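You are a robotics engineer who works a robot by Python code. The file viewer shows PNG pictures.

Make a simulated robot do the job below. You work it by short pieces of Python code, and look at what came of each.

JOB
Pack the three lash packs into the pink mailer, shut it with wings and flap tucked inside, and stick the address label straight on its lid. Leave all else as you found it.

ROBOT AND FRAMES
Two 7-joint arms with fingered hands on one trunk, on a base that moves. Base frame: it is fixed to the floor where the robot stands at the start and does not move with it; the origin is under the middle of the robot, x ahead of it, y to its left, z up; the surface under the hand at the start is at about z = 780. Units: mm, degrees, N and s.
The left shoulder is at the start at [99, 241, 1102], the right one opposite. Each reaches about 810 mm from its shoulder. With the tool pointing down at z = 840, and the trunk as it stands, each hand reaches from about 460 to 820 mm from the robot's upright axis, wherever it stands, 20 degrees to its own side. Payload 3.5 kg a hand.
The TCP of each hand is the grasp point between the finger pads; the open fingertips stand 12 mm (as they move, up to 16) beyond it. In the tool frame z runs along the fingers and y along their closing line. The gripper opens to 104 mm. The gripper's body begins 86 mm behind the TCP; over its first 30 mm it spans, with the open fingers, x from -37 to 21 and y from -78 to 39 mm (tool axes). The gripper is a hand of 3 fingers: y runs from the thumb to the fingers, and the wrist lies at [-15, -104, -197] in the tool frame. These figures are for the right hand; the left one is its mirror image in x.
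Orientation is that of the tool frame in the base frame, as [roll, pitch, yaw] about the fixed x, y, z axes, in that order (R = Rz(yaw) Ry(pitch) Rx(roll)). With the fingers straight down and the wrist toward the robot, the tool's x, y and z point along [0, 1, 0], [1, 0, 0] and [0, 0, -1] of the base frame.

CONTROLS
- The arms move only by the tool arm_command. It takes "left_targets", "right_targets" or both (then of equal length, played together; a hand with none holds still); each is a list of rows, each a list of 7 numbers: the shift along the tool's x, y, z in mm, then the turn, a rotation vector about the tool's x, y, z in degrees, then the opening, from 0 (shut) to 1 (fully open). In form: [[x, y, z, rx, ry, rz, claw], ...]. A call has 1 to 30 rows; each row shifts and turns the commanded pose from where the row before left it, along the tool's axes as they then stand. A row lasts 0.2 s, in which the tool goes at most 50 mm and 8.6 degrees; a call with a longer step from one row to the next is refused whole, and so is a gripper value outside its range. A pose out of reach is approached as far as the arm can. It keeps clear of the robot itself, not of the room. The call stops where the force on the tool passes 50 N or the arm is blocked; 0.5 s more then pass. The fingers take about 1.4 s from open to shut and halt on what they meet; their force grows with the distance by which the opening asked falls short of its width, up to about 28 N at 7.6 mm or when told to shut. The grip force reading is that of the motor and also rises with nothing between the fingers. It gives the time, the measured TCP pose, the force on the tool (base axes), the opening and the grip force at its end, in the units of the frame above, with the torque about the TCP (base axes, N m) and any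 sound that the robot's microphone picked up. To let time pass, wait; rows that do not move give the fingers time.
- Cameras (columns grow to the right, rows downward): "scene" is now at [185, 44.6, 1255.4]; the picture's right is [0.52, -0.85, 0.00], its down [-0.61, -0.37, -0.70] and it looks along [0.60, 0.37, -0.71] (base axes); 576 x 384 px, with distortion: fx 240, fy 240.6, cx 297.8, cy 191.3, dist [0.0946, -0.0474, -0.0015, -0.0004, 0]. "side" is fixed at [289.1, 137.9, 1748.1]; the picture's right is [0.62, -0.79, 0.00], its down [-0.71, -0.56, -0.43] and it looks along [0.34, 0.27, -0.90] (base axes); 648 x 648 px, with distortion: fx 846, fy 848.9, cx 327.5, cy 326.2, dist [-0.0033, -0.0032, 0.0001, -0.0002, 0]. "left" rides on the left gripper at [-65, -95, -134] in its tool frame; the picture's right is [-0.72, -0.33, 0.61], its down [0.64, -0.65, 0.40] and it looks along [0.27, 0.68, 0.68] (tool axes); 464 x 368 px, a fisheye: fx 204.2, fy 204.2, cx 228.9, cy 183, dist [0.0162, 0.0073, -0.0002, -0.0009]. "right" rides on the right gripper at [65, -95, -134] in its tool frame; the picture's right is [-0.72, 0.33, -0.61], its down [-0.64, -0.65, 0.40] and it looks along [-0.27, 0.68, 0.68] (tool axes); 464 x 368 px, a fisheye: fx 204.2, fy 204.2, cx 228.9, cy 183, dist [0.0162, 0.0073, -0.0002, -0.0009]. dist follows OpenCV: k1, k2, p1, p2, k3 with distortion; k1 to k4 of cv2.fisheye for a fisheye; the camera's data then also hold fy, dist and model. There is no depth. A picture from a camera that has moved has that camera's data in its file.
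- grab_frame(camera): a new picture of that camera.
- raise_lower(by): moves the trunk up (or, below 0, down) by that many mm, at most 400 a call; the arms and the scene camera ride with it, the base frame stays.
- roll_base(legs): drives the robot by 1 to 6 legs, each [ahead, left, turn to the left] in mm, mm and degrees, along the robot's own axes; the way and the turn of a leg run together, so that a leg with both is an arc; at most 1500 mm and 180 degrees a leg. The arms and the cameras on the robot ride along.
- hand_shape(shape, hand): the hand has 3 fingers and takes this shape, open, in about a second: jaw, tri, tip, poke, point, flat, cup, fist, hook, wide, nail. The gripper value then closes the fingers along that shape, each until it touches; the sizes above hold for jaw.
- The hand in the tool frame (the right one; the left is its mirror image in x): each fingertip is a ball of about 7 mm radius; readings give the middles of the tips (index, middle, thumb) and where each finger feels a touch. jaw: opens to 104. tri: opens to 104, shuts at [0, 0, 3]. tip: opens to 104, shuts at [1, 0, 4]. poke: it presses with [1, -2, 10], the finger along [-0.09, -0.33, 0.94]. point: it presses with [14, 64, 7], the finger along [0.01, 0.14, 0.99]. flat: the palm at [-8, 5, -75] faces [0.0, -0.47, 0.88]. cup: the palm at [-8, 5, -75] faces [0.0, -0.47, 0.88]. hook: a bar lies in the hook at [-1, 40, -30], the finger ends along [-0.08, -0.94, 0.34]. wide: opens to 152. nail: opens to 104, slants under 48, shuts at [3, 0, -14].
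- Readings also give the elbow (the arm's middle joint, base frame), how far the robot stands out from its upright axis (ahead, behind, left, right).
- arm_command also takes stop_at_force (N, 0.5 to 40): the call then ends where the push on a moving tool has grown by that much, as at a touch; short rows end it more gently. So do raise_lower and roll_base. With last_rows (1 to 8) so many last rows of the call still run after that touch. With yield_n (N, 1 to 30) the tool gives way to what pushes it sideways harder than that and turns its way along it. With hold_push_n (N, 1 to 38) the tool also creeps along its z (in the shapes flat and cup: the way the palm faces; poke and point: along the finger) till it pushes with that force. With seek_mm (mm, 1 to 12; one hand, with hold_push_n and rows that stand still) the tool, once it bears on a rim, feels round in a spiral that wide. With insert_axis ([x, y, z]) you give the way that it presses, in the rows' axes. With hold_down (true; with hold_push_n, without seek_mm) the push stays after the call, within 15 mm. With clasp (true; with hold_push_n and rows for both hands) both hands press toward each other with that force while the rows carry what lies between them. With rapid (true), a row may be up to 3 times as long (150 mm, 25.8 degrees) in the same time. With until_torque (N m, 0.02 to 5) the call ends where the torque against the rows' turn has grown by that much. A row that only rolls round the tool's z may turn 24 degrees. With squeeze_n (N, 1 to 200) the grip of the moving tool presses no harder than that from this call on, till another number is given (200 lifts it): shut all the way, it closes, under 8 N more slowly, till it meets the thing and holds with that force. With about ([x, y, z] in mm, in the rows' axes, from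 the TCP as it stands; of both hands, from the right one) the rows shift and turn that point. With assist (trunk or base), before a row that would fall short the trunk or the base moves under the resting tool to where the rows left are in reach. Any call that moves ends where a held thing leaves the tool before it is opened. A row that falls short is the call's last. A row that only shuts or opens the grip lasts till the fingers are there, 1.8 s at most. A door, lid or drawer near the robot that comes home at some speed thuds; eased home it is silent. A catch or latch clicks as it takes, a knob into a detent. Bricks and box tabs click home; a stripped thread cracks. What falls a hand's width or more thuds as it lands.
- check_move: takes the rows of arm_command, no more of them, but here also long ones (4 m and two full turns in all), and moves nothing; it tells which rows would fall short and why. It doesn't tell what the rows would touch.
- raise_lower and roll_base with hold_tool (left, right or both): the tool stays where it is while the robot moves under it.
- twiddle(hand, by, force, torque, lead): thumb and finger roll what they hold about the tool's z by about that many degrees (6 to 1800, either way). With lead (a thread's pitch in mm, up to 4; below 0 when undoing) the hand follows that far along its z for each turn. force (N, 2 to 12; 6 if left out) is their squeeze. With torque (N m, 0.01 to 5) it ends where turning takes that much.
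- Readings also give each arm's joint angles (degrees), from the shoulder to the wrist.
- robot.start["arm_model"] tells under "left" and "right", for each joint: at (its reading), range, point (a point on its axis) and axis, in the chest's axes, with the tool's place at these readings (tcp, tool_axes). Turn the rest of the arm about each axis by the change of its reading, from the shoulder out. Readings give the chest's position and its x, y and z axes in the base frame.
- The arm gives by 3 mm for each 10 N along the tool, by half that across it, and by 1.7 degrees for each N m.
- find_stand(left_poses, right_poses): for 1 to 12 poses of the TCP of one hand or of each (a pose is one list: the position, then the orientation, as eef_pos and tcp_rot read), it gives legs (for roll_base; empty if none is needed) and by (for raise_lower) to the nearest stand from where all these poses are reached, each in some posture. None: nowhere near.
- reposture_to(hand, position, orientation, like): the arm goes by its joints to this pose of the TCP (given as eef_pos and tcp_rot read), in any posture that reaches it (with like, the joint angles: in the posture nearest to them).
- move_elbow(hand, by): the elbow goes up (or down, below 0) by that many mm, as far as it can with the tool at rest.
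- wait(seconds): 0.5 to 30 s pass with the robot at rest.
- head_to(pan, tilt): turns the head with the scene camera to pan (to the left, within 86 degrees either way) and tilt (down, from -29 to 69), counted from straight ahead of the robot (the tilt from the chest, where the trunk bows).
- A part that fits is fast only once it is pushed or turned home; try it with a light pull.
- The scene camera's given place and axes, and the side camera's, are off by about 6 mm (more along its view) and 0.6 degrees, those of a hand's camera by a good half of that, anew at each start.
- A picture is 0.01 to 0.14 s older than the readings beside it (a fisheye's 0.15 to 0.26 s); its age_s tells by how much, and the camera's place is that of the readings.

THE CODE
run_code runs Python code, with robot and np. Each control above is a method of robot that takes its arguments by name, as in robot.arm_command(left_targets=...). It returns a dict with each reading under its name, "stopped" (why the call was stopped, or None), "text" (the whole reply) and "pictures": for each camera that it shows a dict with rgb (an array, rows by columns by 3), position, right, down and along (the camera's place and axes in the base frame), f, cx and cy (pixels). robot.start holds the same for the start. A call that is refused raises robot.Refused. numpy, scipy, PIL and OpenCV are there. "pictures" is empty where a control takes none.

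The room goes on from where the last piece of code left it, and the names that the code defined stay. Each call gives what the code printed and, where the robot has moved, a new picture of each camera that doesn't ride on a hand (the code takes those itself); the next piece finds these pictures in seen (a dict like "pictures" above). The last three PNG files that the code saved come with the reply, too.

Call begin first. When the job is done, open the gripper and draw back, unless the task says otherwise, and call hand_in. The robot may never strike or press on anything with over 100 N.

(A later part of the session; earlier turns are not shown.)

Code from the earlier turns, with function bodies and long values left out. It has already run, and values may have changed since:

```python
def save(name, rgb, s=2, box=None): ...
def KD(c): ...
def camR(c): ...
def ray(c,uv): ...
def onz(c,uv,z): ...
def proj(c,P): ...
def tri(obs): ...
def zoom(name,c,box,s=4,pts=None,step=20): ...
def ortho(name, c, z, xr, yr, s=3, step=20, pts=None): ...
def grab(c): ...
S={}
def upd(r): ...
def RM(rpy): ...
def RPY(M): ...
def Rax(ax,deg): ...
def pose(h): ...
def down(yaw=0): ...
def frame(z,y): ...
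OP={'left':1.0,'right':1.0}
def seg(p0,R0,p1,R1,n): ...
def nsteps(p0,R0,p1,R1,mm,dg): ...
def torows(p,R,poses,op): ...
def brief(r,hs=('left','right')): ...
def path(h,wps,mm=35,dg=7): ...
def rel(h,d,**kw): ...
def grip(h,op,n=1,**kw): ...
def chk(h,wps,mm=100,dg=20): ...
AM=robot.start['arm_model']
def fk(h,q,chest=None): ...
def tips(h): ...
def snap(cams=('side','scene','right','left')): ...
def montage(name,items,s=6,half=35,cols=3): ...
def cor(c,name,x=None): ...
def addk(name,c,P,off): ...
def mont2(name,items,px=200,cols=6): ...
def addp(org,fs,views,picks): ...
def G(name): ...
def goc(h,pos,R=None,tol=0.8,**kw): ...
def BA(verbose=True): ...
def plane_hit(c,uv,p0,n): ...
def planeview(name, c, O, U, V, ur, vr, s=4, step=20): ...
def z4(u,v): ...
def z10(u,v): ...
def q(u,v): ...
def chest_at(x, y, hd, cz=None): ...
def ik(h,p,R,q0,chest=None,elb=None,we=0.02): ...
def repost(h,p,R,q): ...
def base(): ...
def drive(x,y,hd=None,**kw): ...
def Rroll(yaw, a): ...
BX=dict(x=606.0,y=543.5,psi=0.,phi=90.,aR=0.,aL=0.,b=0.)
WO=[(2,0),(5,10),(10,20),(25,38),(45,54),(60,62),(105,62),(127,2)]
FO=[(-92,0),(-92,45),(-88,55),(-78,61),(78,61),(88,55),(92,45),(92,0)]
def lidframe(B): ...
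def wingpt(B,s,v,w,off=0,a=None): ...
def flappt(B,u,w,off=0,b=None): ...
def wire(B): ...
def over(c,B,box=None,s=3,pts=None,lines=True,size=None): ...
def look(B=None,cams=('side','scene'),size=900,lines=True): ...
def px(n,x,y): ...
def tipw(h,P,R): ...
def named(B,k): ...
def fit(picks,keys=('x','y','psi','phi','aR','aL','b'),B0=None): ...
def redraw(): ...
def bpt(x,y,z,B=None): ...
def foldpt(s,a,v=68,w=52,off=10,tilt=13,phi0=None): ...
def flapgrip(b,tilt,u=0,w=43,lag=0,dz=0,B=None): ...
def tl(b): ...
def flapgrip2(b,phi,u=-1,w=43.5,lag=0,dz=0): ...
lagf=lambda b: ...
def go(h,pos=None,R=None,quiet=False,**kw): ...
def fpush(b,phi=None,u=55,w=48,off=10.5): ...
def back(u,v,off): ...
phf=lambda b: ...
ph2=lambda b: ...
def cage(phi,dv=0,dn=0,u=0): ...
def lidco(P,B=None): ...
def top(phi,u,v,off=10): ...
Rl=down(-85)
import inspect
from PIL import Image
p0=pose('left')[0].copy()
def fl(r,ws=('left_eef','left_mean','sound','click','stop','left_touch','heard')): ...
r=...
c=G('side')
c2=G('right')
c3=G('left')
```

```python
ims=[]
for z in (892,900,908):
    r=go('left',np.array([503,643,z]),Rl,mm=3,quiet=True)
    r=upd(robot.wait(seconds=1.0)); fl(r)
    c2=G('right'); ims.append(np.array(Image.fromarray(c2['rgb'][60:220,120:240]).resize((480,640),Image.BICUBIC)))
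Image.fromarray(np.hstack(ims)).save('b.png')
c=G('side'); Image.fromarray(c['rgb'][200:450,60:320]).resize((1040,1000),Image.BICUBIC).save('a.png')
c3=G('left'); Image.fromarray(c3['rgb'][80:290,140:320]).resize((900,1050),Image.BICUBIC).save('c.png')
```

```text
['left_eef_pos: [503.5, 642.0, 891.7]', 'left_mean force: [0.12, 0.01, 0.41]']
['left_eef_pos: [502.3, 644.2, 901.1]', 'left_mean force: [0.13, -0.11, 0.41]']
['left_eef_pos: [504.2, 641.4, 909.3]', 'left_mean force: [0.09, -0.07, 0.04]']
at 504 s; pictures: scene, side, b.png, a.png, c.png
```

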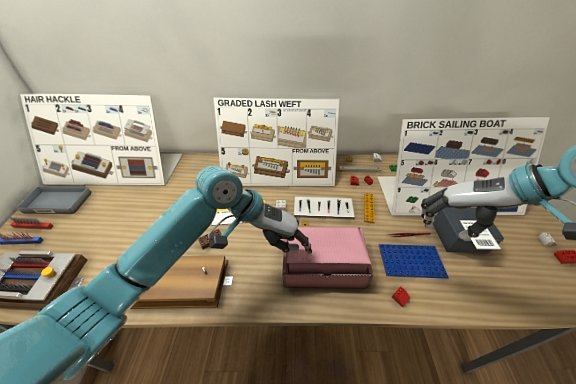

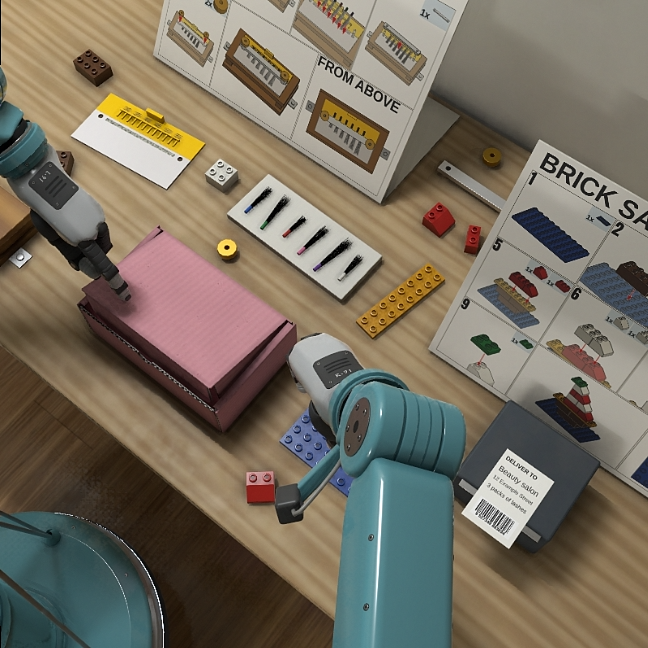

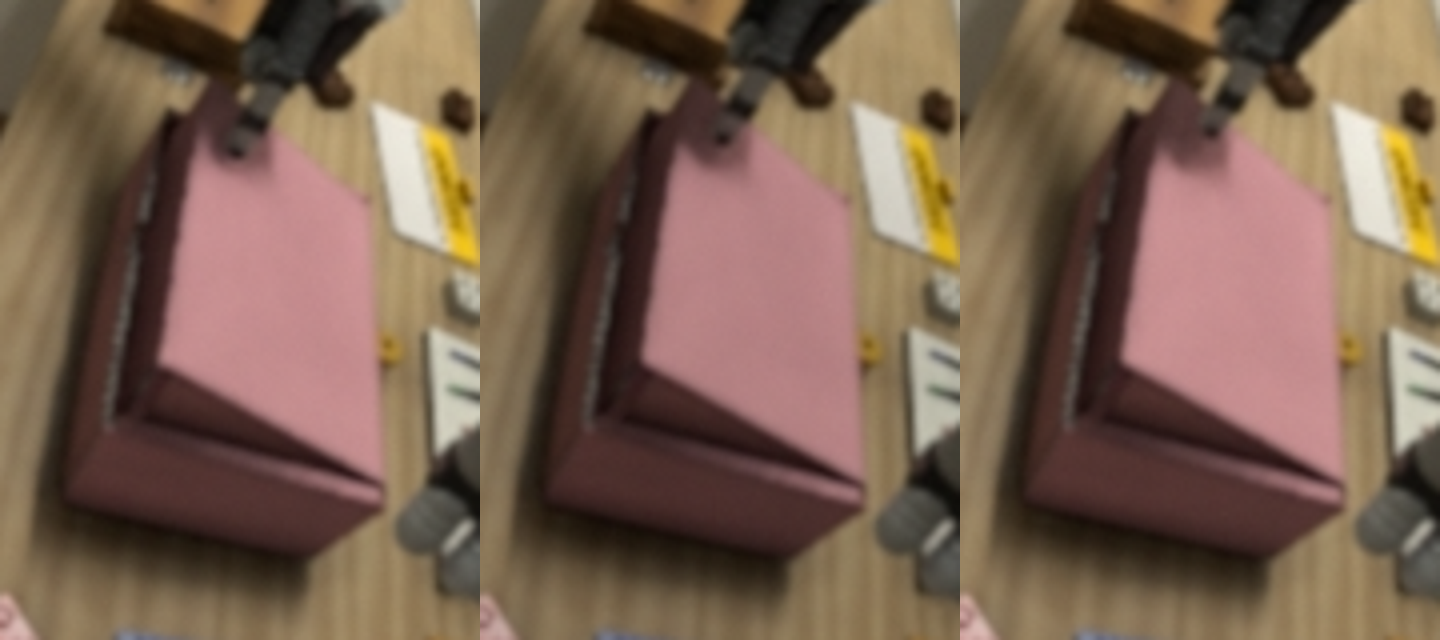

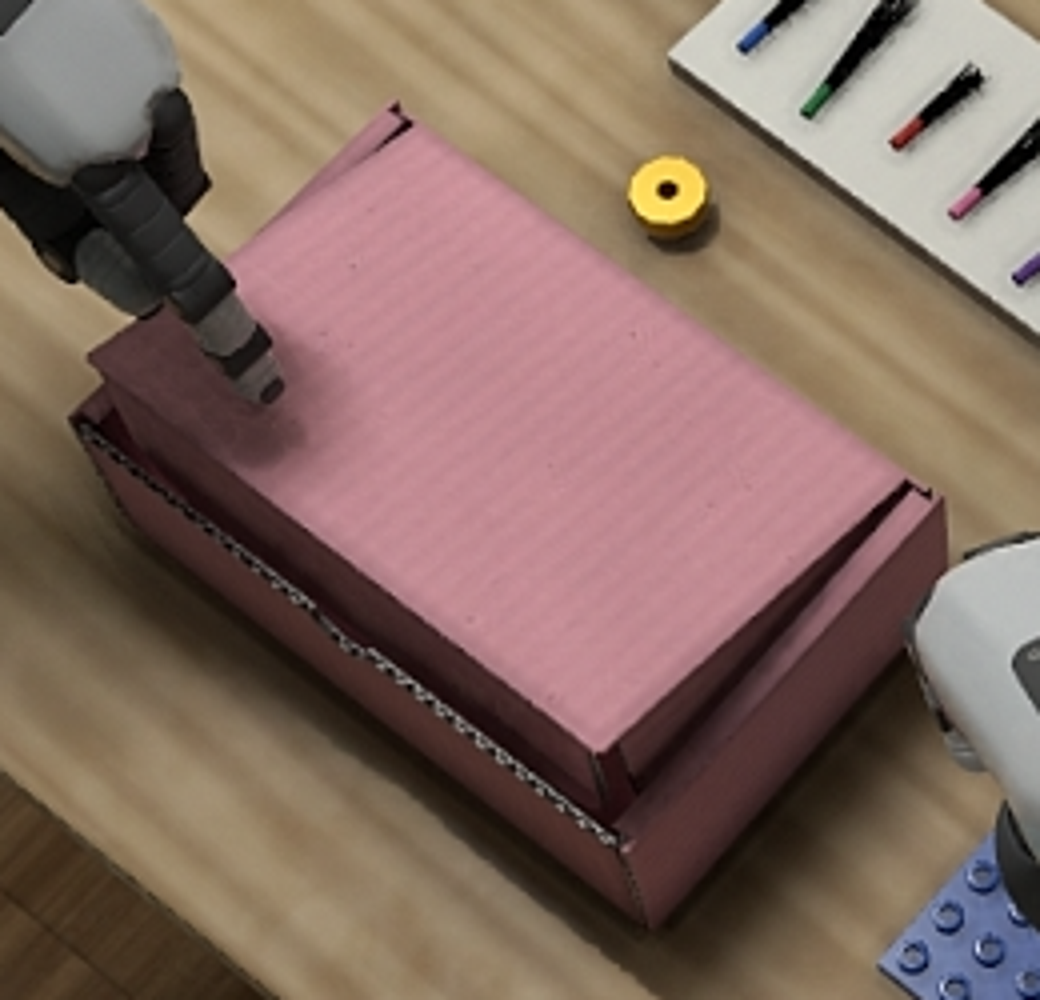

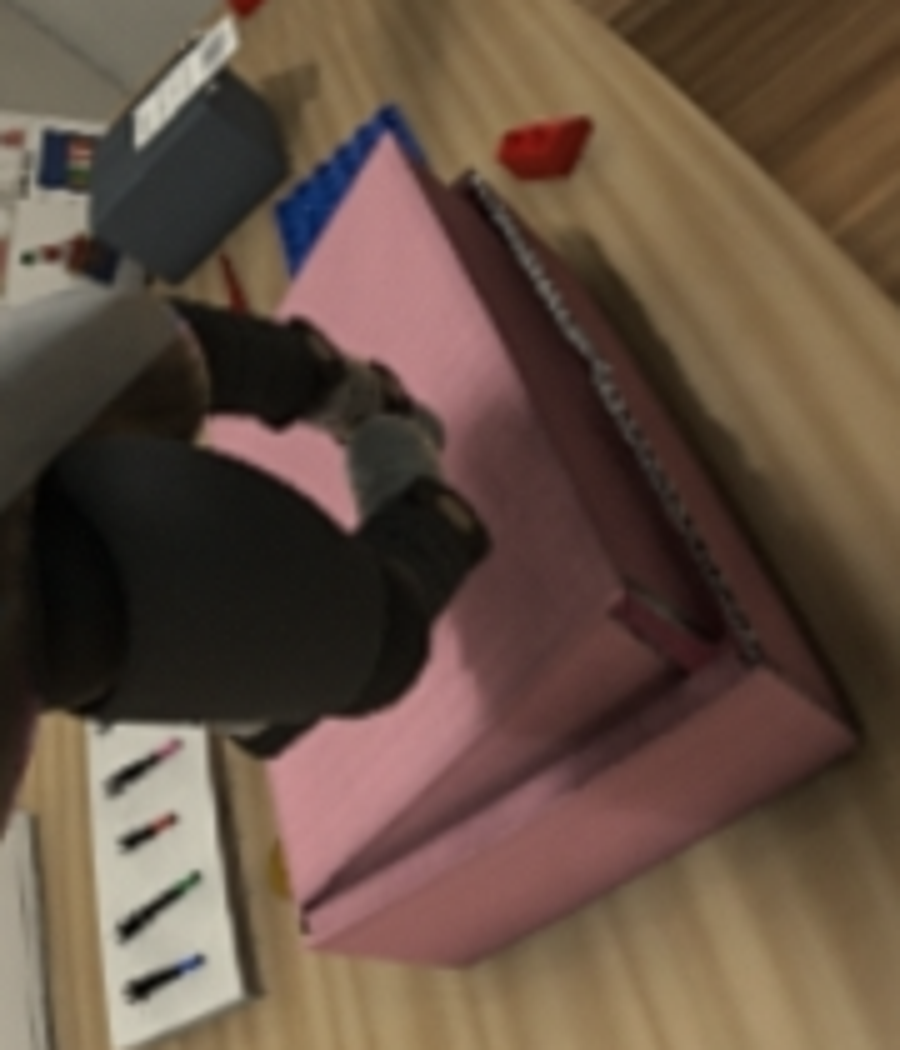

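```python
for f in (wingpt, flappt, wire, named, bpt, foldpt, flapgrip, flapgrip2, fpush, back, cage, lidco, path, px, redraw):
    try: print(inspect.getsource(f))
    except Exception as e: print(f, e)
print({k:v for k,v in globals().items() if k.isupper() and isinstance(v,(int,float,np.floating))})
look(dict(BX,phi=16,x=602.5),cams=('side','right','left'))
```

```text
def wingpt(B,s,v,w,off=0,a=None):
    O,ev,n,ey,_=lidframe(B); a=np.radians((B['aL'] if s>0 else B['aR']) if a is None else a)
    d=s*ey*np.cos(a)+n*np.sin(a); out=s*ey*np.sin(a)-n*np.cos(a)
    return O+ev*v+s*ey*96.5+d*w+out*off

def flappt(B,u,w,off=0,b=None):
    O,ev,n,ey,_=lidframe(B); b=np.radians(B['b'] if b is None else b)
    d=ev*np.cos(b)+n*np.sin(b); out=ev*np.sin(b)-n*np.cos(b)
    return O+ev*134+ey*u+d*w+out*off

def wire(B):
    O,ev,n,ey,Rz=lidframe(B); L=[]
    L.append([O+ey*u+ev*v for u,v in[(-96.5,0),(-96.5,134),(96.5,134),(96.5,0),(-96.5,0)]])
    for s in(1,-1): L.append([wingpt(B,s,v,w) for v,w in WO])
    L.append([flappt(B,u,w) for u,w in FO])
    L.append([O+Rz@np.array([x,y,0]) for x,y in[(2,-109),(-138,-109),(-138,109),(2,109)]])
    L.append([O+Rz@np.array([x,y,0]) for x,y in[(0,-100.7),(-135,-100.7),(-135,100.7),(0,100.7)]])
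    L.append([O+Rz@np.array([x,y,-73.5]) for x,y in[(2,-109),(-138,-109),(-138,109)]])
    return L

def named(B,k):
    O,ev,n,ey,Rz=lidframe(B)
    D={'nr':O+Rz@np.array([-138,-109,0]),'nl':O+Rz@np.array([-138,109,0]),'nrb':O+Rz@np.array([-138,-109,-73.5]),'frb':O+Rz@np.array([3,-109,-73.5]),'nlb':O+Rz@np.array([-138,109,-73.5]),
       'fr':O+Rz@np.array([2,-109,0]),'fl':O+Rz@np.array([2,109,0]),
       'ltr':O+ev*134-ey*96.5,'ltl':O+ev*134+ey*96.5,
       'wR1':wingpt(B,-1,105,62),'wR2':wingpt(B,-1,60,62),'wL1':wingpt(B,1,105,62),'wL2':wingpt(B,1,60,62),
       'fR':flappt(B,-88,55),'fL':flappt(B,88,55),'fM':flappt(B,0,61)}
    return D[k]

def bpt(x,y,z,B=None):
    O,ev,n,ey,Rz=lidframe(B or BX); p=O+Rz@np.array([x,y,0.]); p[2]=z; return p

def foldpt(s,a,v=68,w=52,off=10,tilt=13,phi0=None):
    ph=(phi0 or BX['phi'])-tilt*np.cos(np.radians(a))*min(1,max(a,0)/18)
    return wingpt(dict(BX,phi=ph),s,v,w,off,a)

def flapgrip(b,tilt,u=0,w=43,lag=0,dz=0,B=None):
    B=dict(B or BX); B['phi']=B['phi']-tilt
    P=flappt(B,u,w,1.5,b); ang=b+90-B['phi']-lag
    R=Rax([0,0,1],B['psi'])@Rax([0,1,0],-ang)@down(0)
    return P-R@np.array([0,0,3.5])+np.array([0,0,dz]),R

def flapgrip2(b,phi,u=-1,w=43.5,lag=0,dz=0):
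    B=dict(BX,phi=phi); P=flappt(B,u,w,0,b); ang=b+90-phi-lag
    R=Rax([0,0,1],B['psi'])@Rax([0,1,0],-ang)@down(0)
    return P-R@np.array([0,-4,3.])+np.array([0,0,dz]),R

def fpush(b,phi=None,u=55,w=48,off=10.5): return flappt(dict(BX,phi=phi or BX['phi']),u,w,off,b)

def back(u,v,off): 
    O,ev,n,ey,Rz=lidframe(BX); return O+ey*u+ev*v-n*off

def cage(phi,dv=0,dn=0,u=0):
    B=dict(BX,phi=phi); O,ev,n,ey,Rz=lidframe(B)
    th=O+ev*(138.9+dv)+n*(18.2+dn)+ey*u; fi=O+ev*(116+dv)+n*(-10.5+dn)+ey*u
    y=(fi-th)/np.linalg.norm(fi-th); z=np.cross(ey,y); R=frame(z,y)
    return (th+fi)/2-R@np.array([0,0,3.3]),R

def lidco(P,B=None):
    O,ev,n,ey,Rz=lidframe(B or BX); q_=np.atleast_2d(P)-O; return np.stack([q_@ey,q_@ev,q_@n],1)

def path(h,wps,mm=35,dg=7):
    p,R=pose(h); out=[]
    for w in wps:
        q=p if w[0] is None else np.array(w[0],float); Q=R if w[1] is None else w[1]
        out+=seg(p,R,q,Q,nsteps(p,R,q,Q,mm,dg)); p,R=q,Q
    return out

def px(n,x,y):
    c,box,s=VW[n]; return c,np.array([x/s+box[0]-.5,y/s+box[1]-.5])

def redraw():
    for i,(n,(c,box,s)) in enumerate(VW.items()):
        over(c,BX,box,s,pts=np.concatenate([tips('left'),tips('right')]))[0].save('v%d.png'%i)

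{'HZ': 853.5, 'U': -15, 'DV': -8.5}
at 504 s; pictures: v0.png, v1.png, v2.png
```

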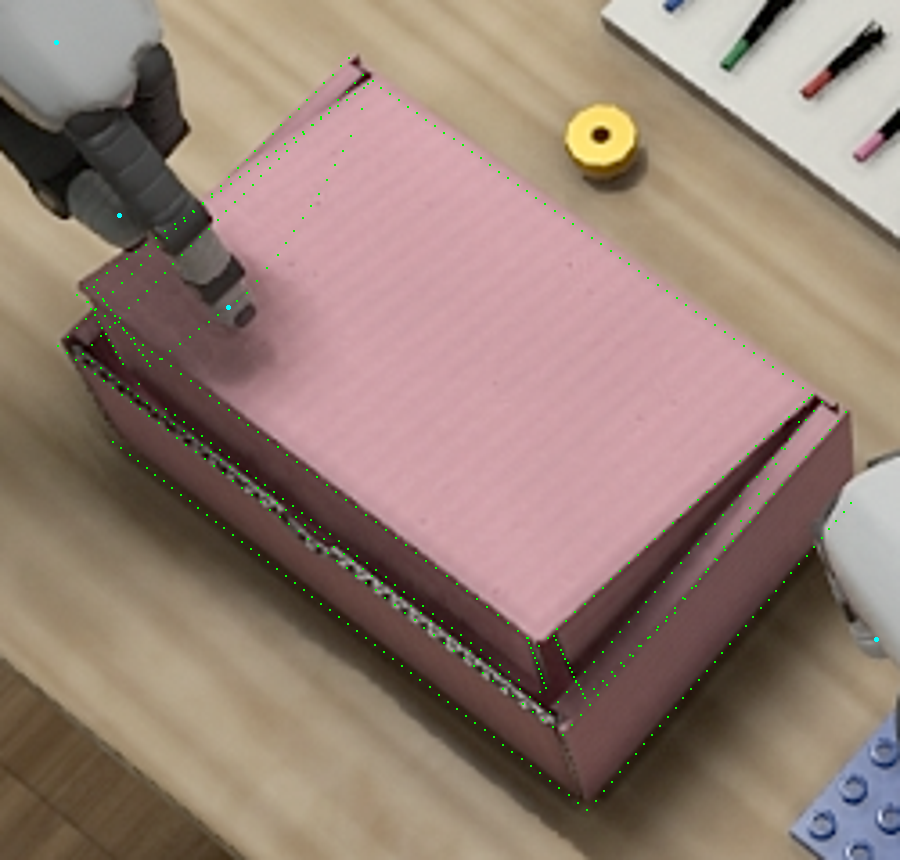

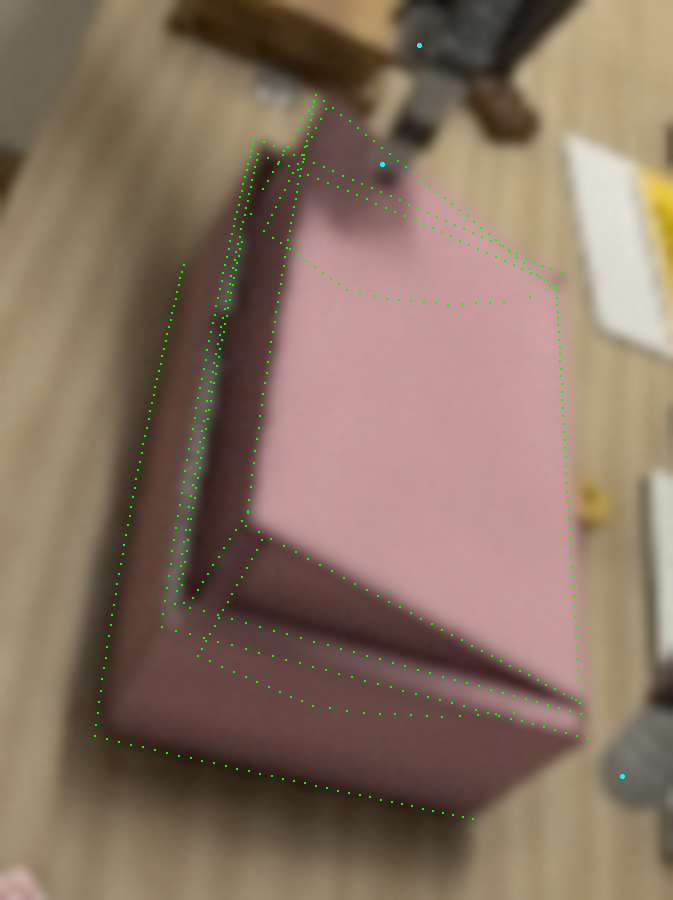

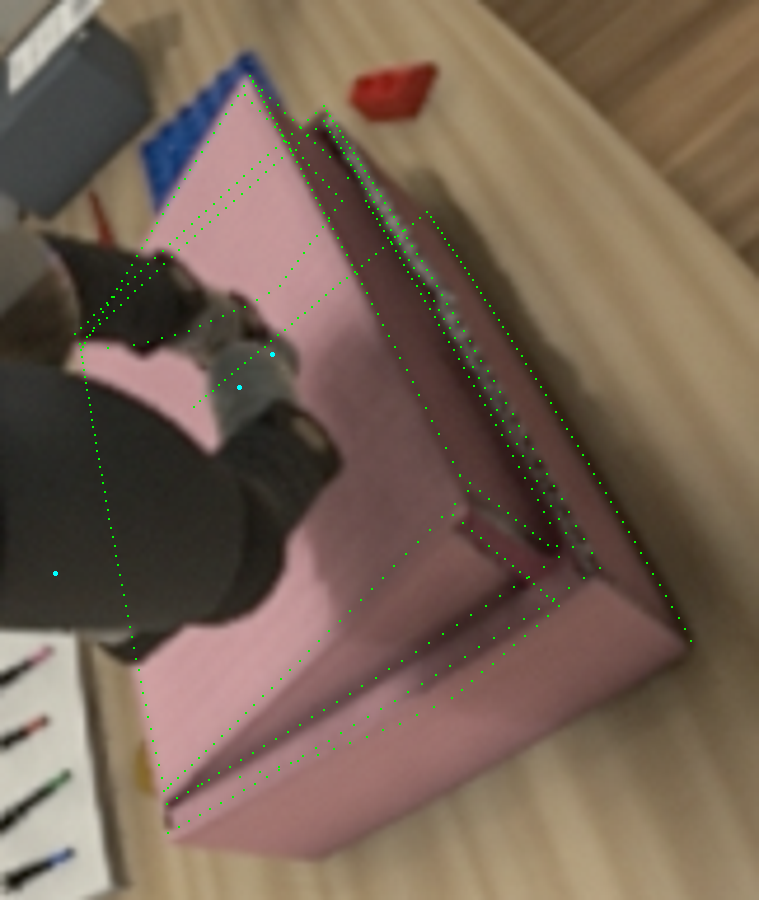

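```python
BX.update(x=602.5,phi=16)
P0=np.array([501.,643,900])
go('left',P0,Rl,mm=10,quiet=True)
go('left',np.array([501.,643,860]),Rl,mm=4,quiet=True)
r=go('left',np.array([501.,643,846]),Rl,mm=1.5,stop_at_force=4,quiet=True)
print(r['text'][:420]); print([l for l in r['text'].split('\n')[15:]])
r=upd(robot.wait(seconds=1.0)); fl(r); print(tips('left')[0])
look(dict(BX,phi=-5),cams=('side','right','left'),lines=False)
```

```text
!!! short/stop stopped in row 9 (left hand): the force on the tool changed by as much as was asked; the commanded pose now lies on the row's line, as far along as the tool got
t=509.9 stop=stopped in row 9 (left hand): the force on the tool changed by as much as was asked; the commanded pose now lies on the row's line, as far along as the tool got
 left p=[502.2, 642.2, 852.9] rpy=[179.6, 0.0, 4.9] F=[1.2, 0.6, 1.6] T=[-0.11, 0.0, 0.03] gap=0.0 gf=0.1
   q=[35.0, 16.4, -40.7, 91.4, 57.6, -76.6, -44.6] elbow=[289.9, 916.0, 1007.0]
   left_touch: [[-14.3, 62.9, 6.7], None, None]
   left joints allow a turn about the tool's z of: [140.0, -90.0]
   stopped in row 9 (left hand): the force on the tool changed by as much as was asked; the commanded pose now lies on the row's line, as far along as the tool got
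time: 509.9
left_eef_pos: [502.2, 642.2, 852.9]
left_tcp_rot: [179.6, 0.0, 4.9]
left_wrist_force: [1.2, 0.6, 1.6]
left_wrist_torque: [-0.11, 0.0, 0.03]
left_finger_gap: 0.0
left_grip_force: 0.1
left_shape: point
left_fingertips: [[-14.6, 62.5, 0.0], [10.0, -6.9, -56.7], [-16.6, 30.4, -26.8]]
left_touch: [[-14.3, 62.9, 6.7], -, -]
left_joint angles: [35.0, 16.4, -40.7, 91.4, 57.6, -76.6, -44.6]
left_elbow: [289.9, 916
['right_wrist_torque: [0.01, 0.01, -0.07]', 'right_finger_gap: 46.5', 'right_grip_force: 0.0', 'right_shape: jaw', 'right_fingertips: [[5.8, 29.9, 4.3], [-11.0, 29.9, 4.0], [-0.1, -31.6, 2.9]]', 'right_joint angles: [86.8, 79.0, -91.3, 110.8, 106.8, -49.9, -36.8]', 'right_elbow: [213.9, 75.0, 1236.7]', "left joints allow a turn about the tool's z of: [140.0, -90.0]", 'trunk travel left (down, up): [-349.0, 406.0]', 'robot x, y, heading: [72.4, 607.3, 0.2]', 'stands out: [490.0, 240.0, 380.0, 594.0]', 'chest position: [105.9, 608.9, 1254.5]', 'chest axes: [[0.9958, 0.0053, -0.0918], [-0.0053, 1.0, -0.0001], [0.0918, 0.0006, 0.9958]]', 'head pan, tilt: [0.1, 44.9]', "stopped in row 9 (left hand): the force on the tool changed by as much as was asked; the commanded pose now lies on the row's line, as far along as the tool got"]
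['left_eef_pos: [502.1, 642.7, 853.0]', 'left_mean force: [0.38, 0.0, 1.09]', 'left_touch: [[-13.4, 62.7, 5.8], -, -]']
[493.2 579.4 853.8]
at 511 s; pictures: scene, side, v0.png, v1.png, v2.png
```

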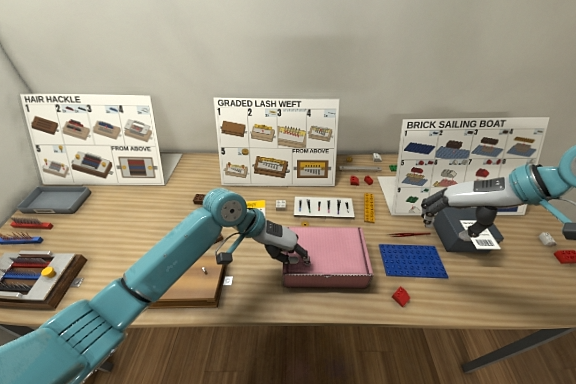

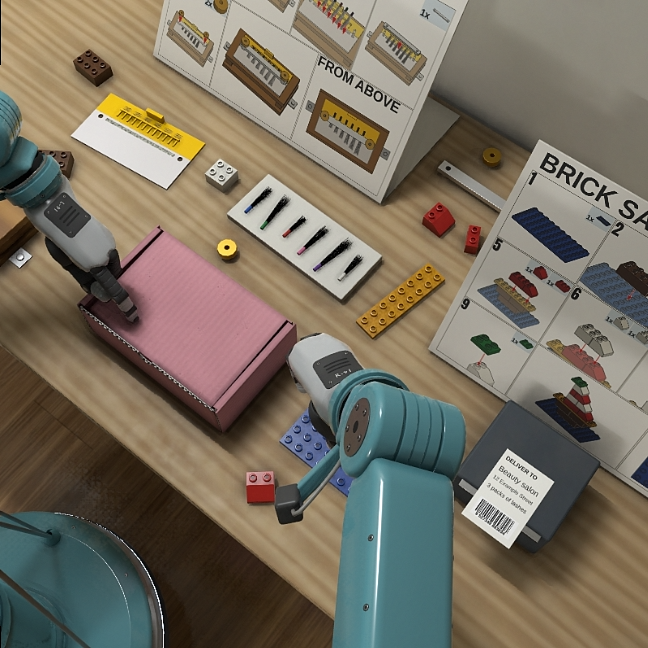

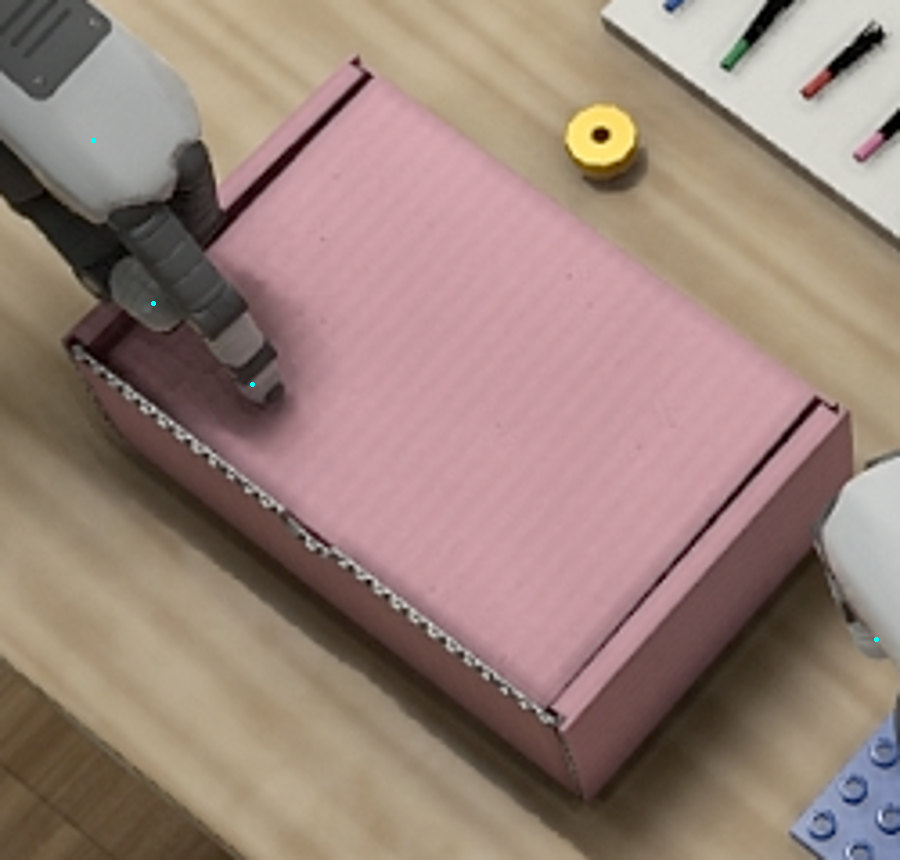

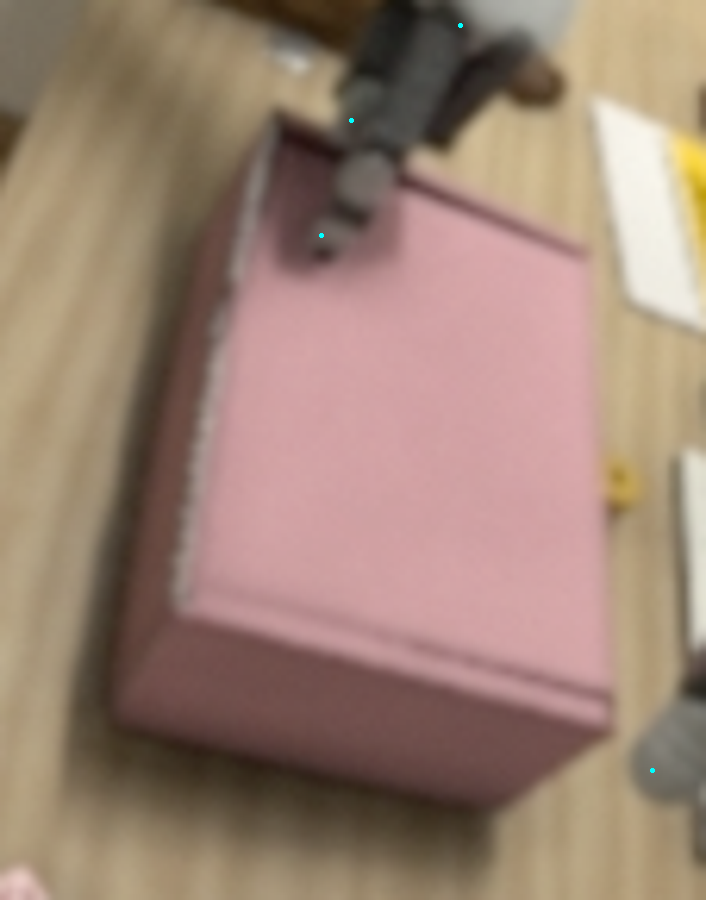

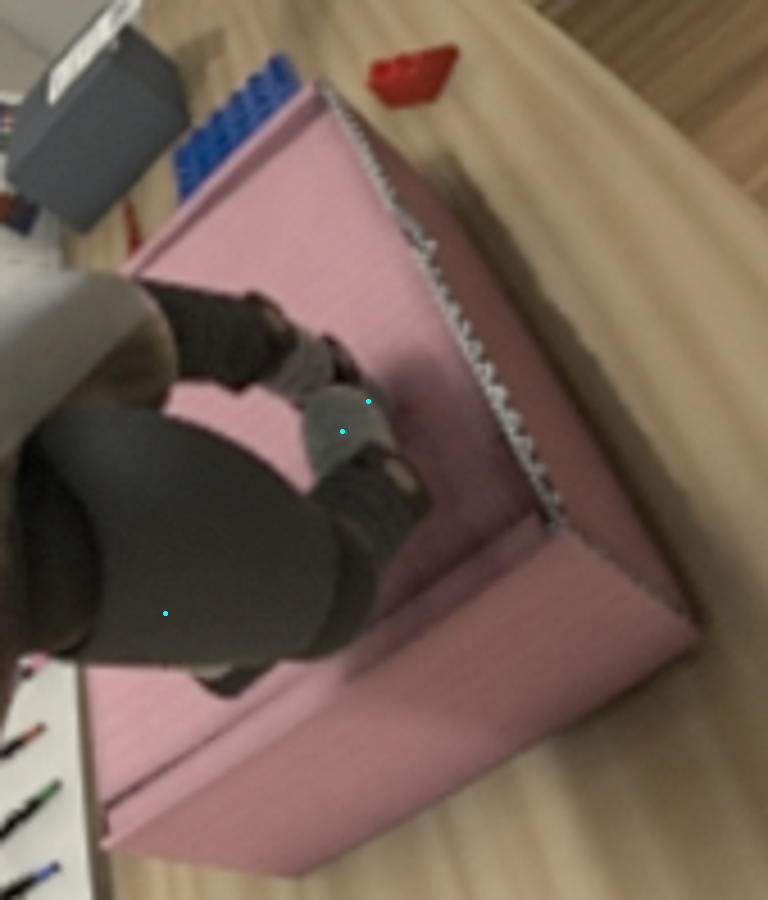

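```python
r=upd(robot.arm_command(left_targets=[[0,0,0,0,0,0,OP['left']]]*8,hold_push_n=6,hold_down=True)); fl(r); print(r['text'].split('\n')[-3:])
r=upd(robot.wait(seconds=30)); fl(r); print(tips('left')[0])
go('left',np.array([503.,643,905]),Rl,mm=3,quiet=True)
r=upd(robot.wait(seconds=1)); fl(r)
look(dict(BX,phi=16),cams=('side','right','left'),lines=True)
```

```text
['left_eef_pos: [502.4, 641.0, 850.5]', 'left_mean force: [-0.37, 1.34, 4.41]', 'left_touch: [[-12.2, 67.7, 4.4], -, -]']
['chest position: [105.7, 608.9, 1254.5]', 'chest axes: [[0.9958, 0.0053, -0.0915], [-0.0053, 1.0, -0.0001], [0.0915, 0.0006, 0.9958]]', 'head pan, tilt: [0.1, 44.9]']
['left_eef_pos: [503.1, 640.6, 851.4]', 'left_mean force: [-0.33, -0.5, 5.74]', 'left_touch: [[-11.9, 65.5, 5.0], -, -]']
[494.5 577.5 852.1]
['left_eef_pos: [502.1, 642.9, 902.6]', 'left_mean force: [-0.12, 0.3, 0.06]']
at 548 s; pictures: scene, side, v0.png, v1.png, v2.png
```

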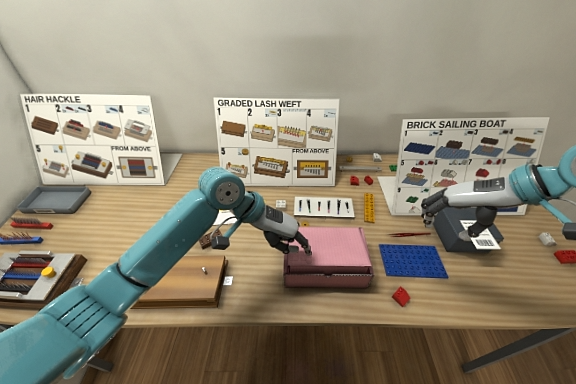

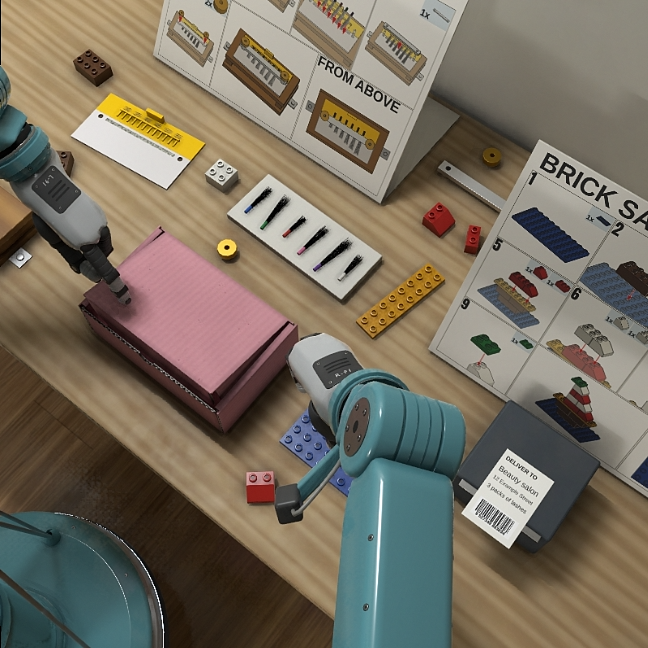

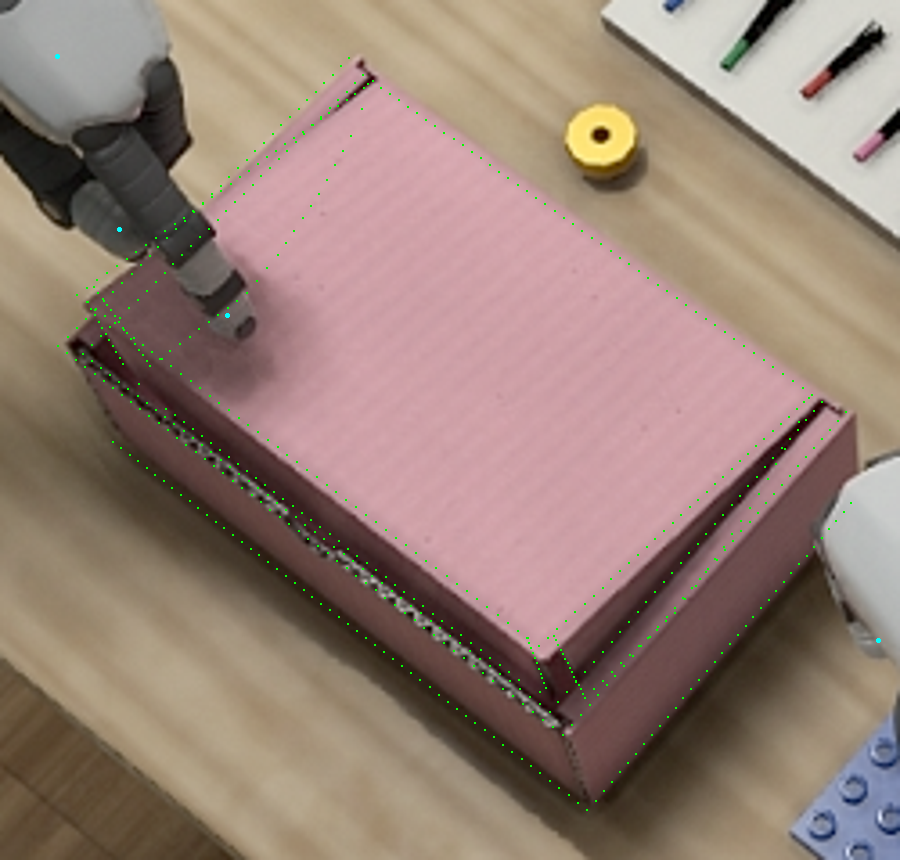

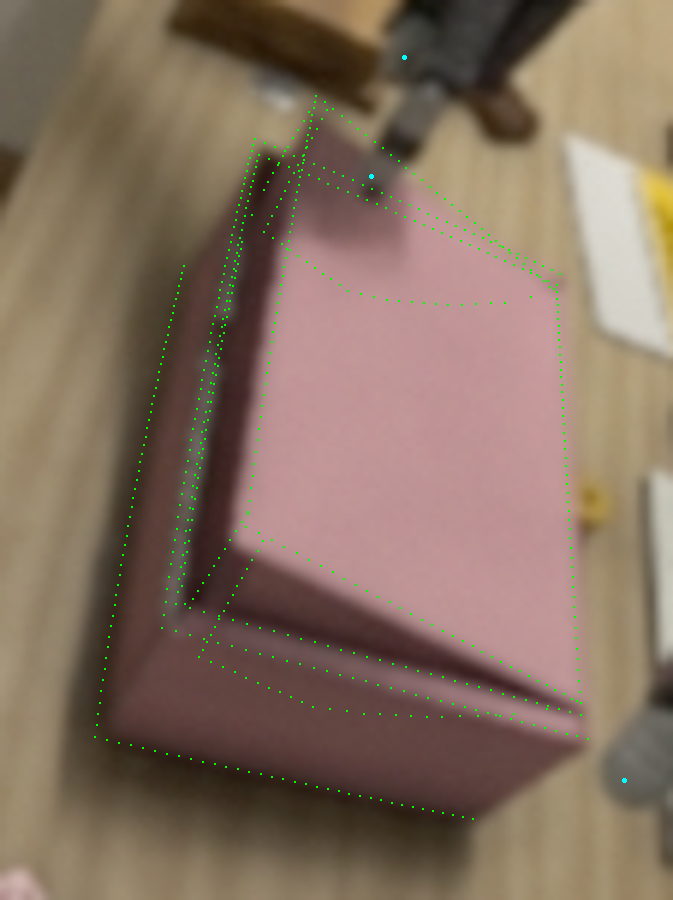

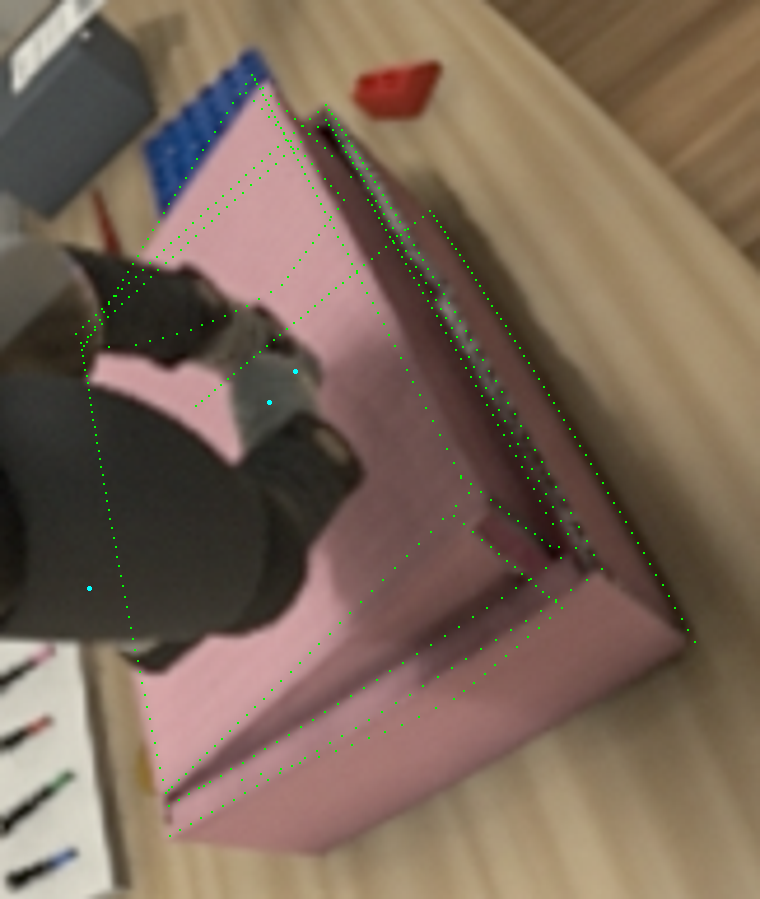

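```python
import datetime
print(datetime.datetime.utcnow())
A0=G('side')
go('left',np.array([502.,641,858]),Rl,mm=5,quiet=True)
r=go('left',np.array([502.,641,852]),Rl,mm=1.5,quiet=True); fl(r,('left_eef','left_wrist_f'))
for k in range(3):
    r=upd(robot.wait(seconds=30)); fl(r)
go('left',np.array([503.,641,905]),Rl,mm=3,quiet=True)
r=upd(robot.wait(seconds=1)); fl(r)
A1=G('side')
Image.fromarray(np.hstack([np.array(Image.fromarray(A['rgb'][330:440,170:270]).resize((600,660),Image.BICUBIC)) for A in (A0,A1)])).save('a.png')
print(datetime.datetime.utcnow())
```

```text
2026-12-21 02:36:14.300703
['left_eef_pos: [501.1, 640.7, 853.4]', 'left_wrist_force: [0.9, 1.2, 2.5]']
['left_eef_pos: [502.1, 639.9, 852.9]', 'left_mean force: [0.04, 0.31, 2.84]', 'left_touch: [[-12.8, 64.2, 5.2], -, -]']
['left_eef_pos: [502.2, 639.9, 853.1]', 'left_mean force: [-0.13, -0.05, 2.68]', 'left_touch: [[-13.0, 62.9, 5.7], -, -]']
['left_eef_pos: [502.2, 640.1, 852.6]', 'left_mean force: [-0.14, 0.0, 2.67]', 'left_touch: [[-13.0, 63.3, 5.3], -, -]']
['left_eef_pos: [501.3, 640.2, 902.5]', 'left_mean force: [-0.15, -0.04, 0.05]']
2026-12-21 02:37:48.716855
at 646 s; pictures: scene, side, a.png
```

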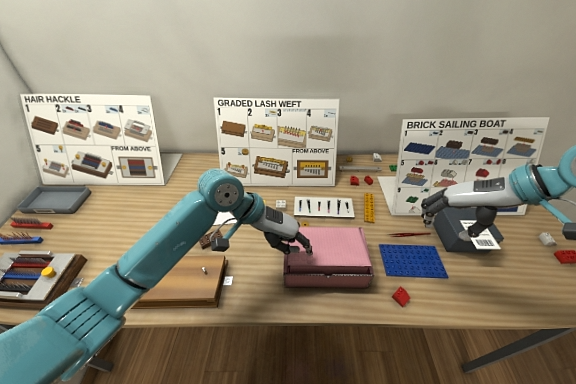

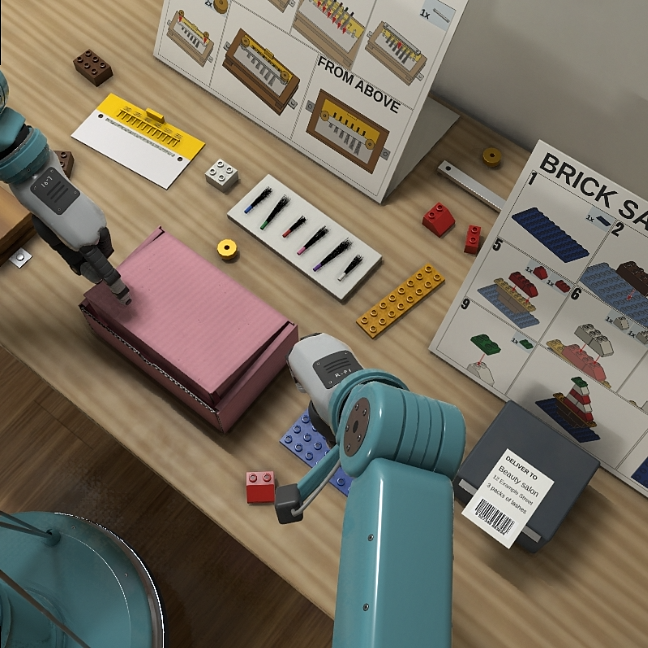

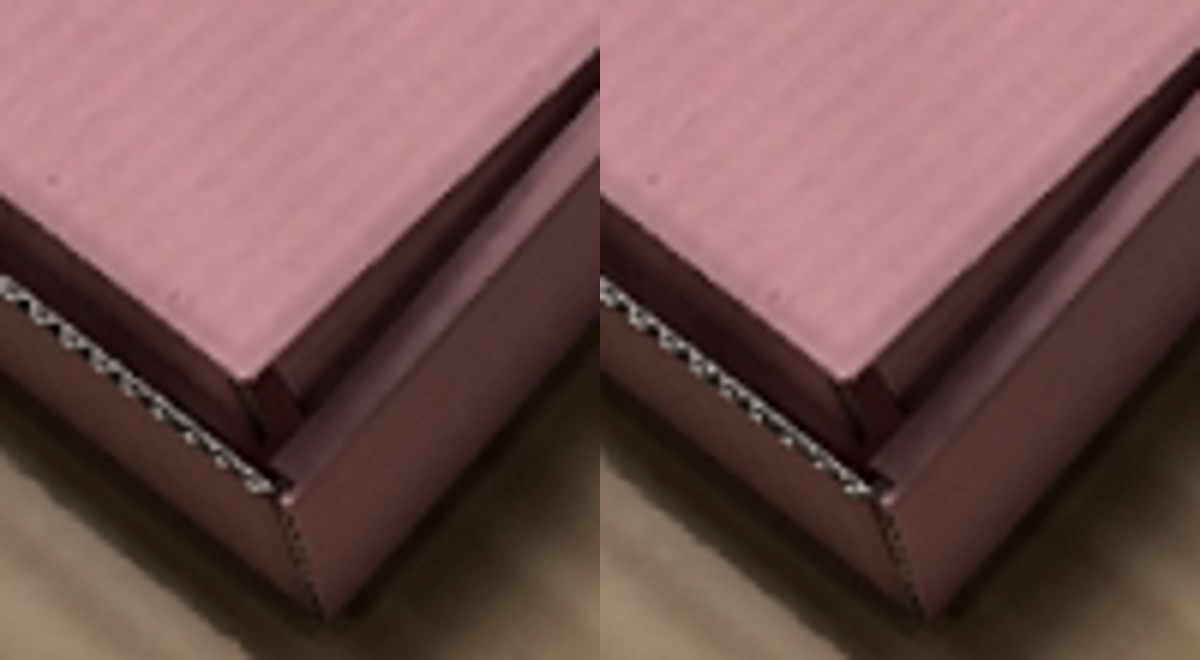

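```python
print(AM['right']['range'],WO,FO)
def Rh(pitch,yaw):  # right hand, fingers forward, thumb up
    return Rax([0,0,1],yaw)@Rax([0,1,0],pitch)@frame([1,0,0],[0,0,-1])
qR=np.array(S['right_joint angles'])
rng=np.random.default_rng(0)
lo,hi=np.array(AM['right']['range']).T
for yaw in (0,20,35):
  for P,pit in (((455,530,850),25),((495,530,912),5),((425,530,900),15)):
    R=Rh(pit,yaw); sols=[]
    for elb in ([100,100,1000],[200,100,1200],[50,250,980]):
        q_,e,pts=ik('right',np.array(P,float),R,qR,elb=np.array(elb,float))
        sols.append((np.round(q_).astype(int).tolist(),round(e,1),np.round(pts[3]).astype(int).tolist()))
    print(yaw,P,pit,'wrist',np.round(np.array(P)+R@[-15,-104,-197]));
    for s_ in sols: print('     ',s_)
look(dict(BX,phi=12.7,y=529),cams=('side','right','left'),lines=False)
```

```text
[[-66.0, 170.0], [-23.0, 147.0], [-147.0, 147.0], [2.0, 144.0], [-164.0, 164.0], [-115.0, 115.0], [-172.0, 172.0]] [(2, 0), (5, 10), (10, 20), (25, 38), (45, 54), (60, 62), (105, 62), (127, 2)] [(-92, 0), (-92, 45), (-88, 55), (-78, 61), (78, 61), (88, 55), (92, 45), (92, 0)]
0 (455, 530, 850) 25 wrist [ 320.  545. 1028.]
      ([20, 19, -63, 119, -3, -96, -116], np.float64(0.2), [213, 292, 972])
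      ([50, 25, -94, 119, 15, -92, -85], np.float64(0.2), [326, 266, 1049])
      ([4, 9, -46, 119, -15, -92, -136], np.float64(0.1), [142, 344, 951])
0 (495, 530, 912) 5 wrist [ 308.  545. 1033.]
      ([19, 20, -63, 121, -23, -89, -116], np.float64(0.2), [207, 291, 971])
      ([49, 25, -94, 121, -6, -96, -87], np.float64(0.2), [323, 266, 1046])
      ([3, 9, -47, 121, -31, -80, -134], np.float64(0.1), [134, 341, 951])
0 (425, 530, 900) 15 wrist [ 262.  545. 1051.]
      ([15, 20, -67, 130, -19, -100, -116], np.float64(0.2), [186, 289, 966])
      ([45, 25, -96, 130, 0, -105, -85], np.float64(0.2), [310, 270, 1032])
      ([-1, 11, -53, 130, -29, -92, -133], np.float64(0.1), [110, 332, 952])
20 (455, 530, 850) 25 wrist [ 323.  498. 1028.]
      ([17, 28, -58, 124, 5, -85, -136], np.float64(0.1), [199, 251, 983])
      ([51, 35, -94, 124, 16, -79, -104], np.float64(0.1), [314, 221, 1065])
      ([1, 14, -39, 124, -3, -85, -157], np.float64(0.1), [127, 313, 955])
20 (495, 530, 912) 5 wrist [ 314.  480. 1033.]
      ([15, 31, -56, 127, -9, -70, -133], np.float64(0.1), [188, 234, 988])
      ([50, 39, -95, 127, -5, -74, -99], np.float64(0.1), [305, 203, 1072])
      ([-2, 17, -37, 127, -9, -67, -157], np.float64(0.1), [114, 299, 958])
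20 (425, 530, 900) 15 wrist [ 266.  488. 1051.]
      ([11, 31, -61, 136, -8, -84, -132], np.float64(0.1), [171, 234, 985])
      ([47, 37, -97, 136, 0, -86, -100], np.float64(0.1), [296, 210, 1057])
      ([-6, 19, -43, 136, -12, -81, -153], np.float64(0.0), [90, 290, 962])
35 (455, 530, 850) 25 wrist [ 336.  465. 1028.]
      ([16, 32, -53, 124, 16, -77, -153], np.float64(0.1), [193, 227, 993])
      ([52, 41, -94, 124, 20, -67, -121], np.float64(0.1), [306, 192, 1083])
      ([2, 20, -37, 124, 11, -81, -171], np.float64(0.1), [136, 280, 963])
35 (495, 530, 912) 5 wrist [ 333.  435. 1033.]
      ([12, 37, -48, 128, 9, -58, -152], np.float64(0.1), [177, 204, 1003])
      ([53, 48, -95, 128, 0, -55, -111], np.float64(0.1), [292, 166, 1099])
      ([0, 25, -33, 128, 12, -61, -171], np.float64(0.1), [128, 255, 972])
35 (425, 530, 900) 15 wrist [ 283.  449. 1051.]
      ([9, 38, -53, 137, 6, -73, -148], np.float64(0.1), [160, 202, 1002])
      ([49, 46, -97, 137, 5, -70, -114], np.float64(0.1), [285, 171, 1086])
      ([-8, 23, -35, 137, 6, -75, -171], np.float64(0.0), [87, 265, 971])
at 646 s; pictures: v0.png, v1.png, v2.png
```

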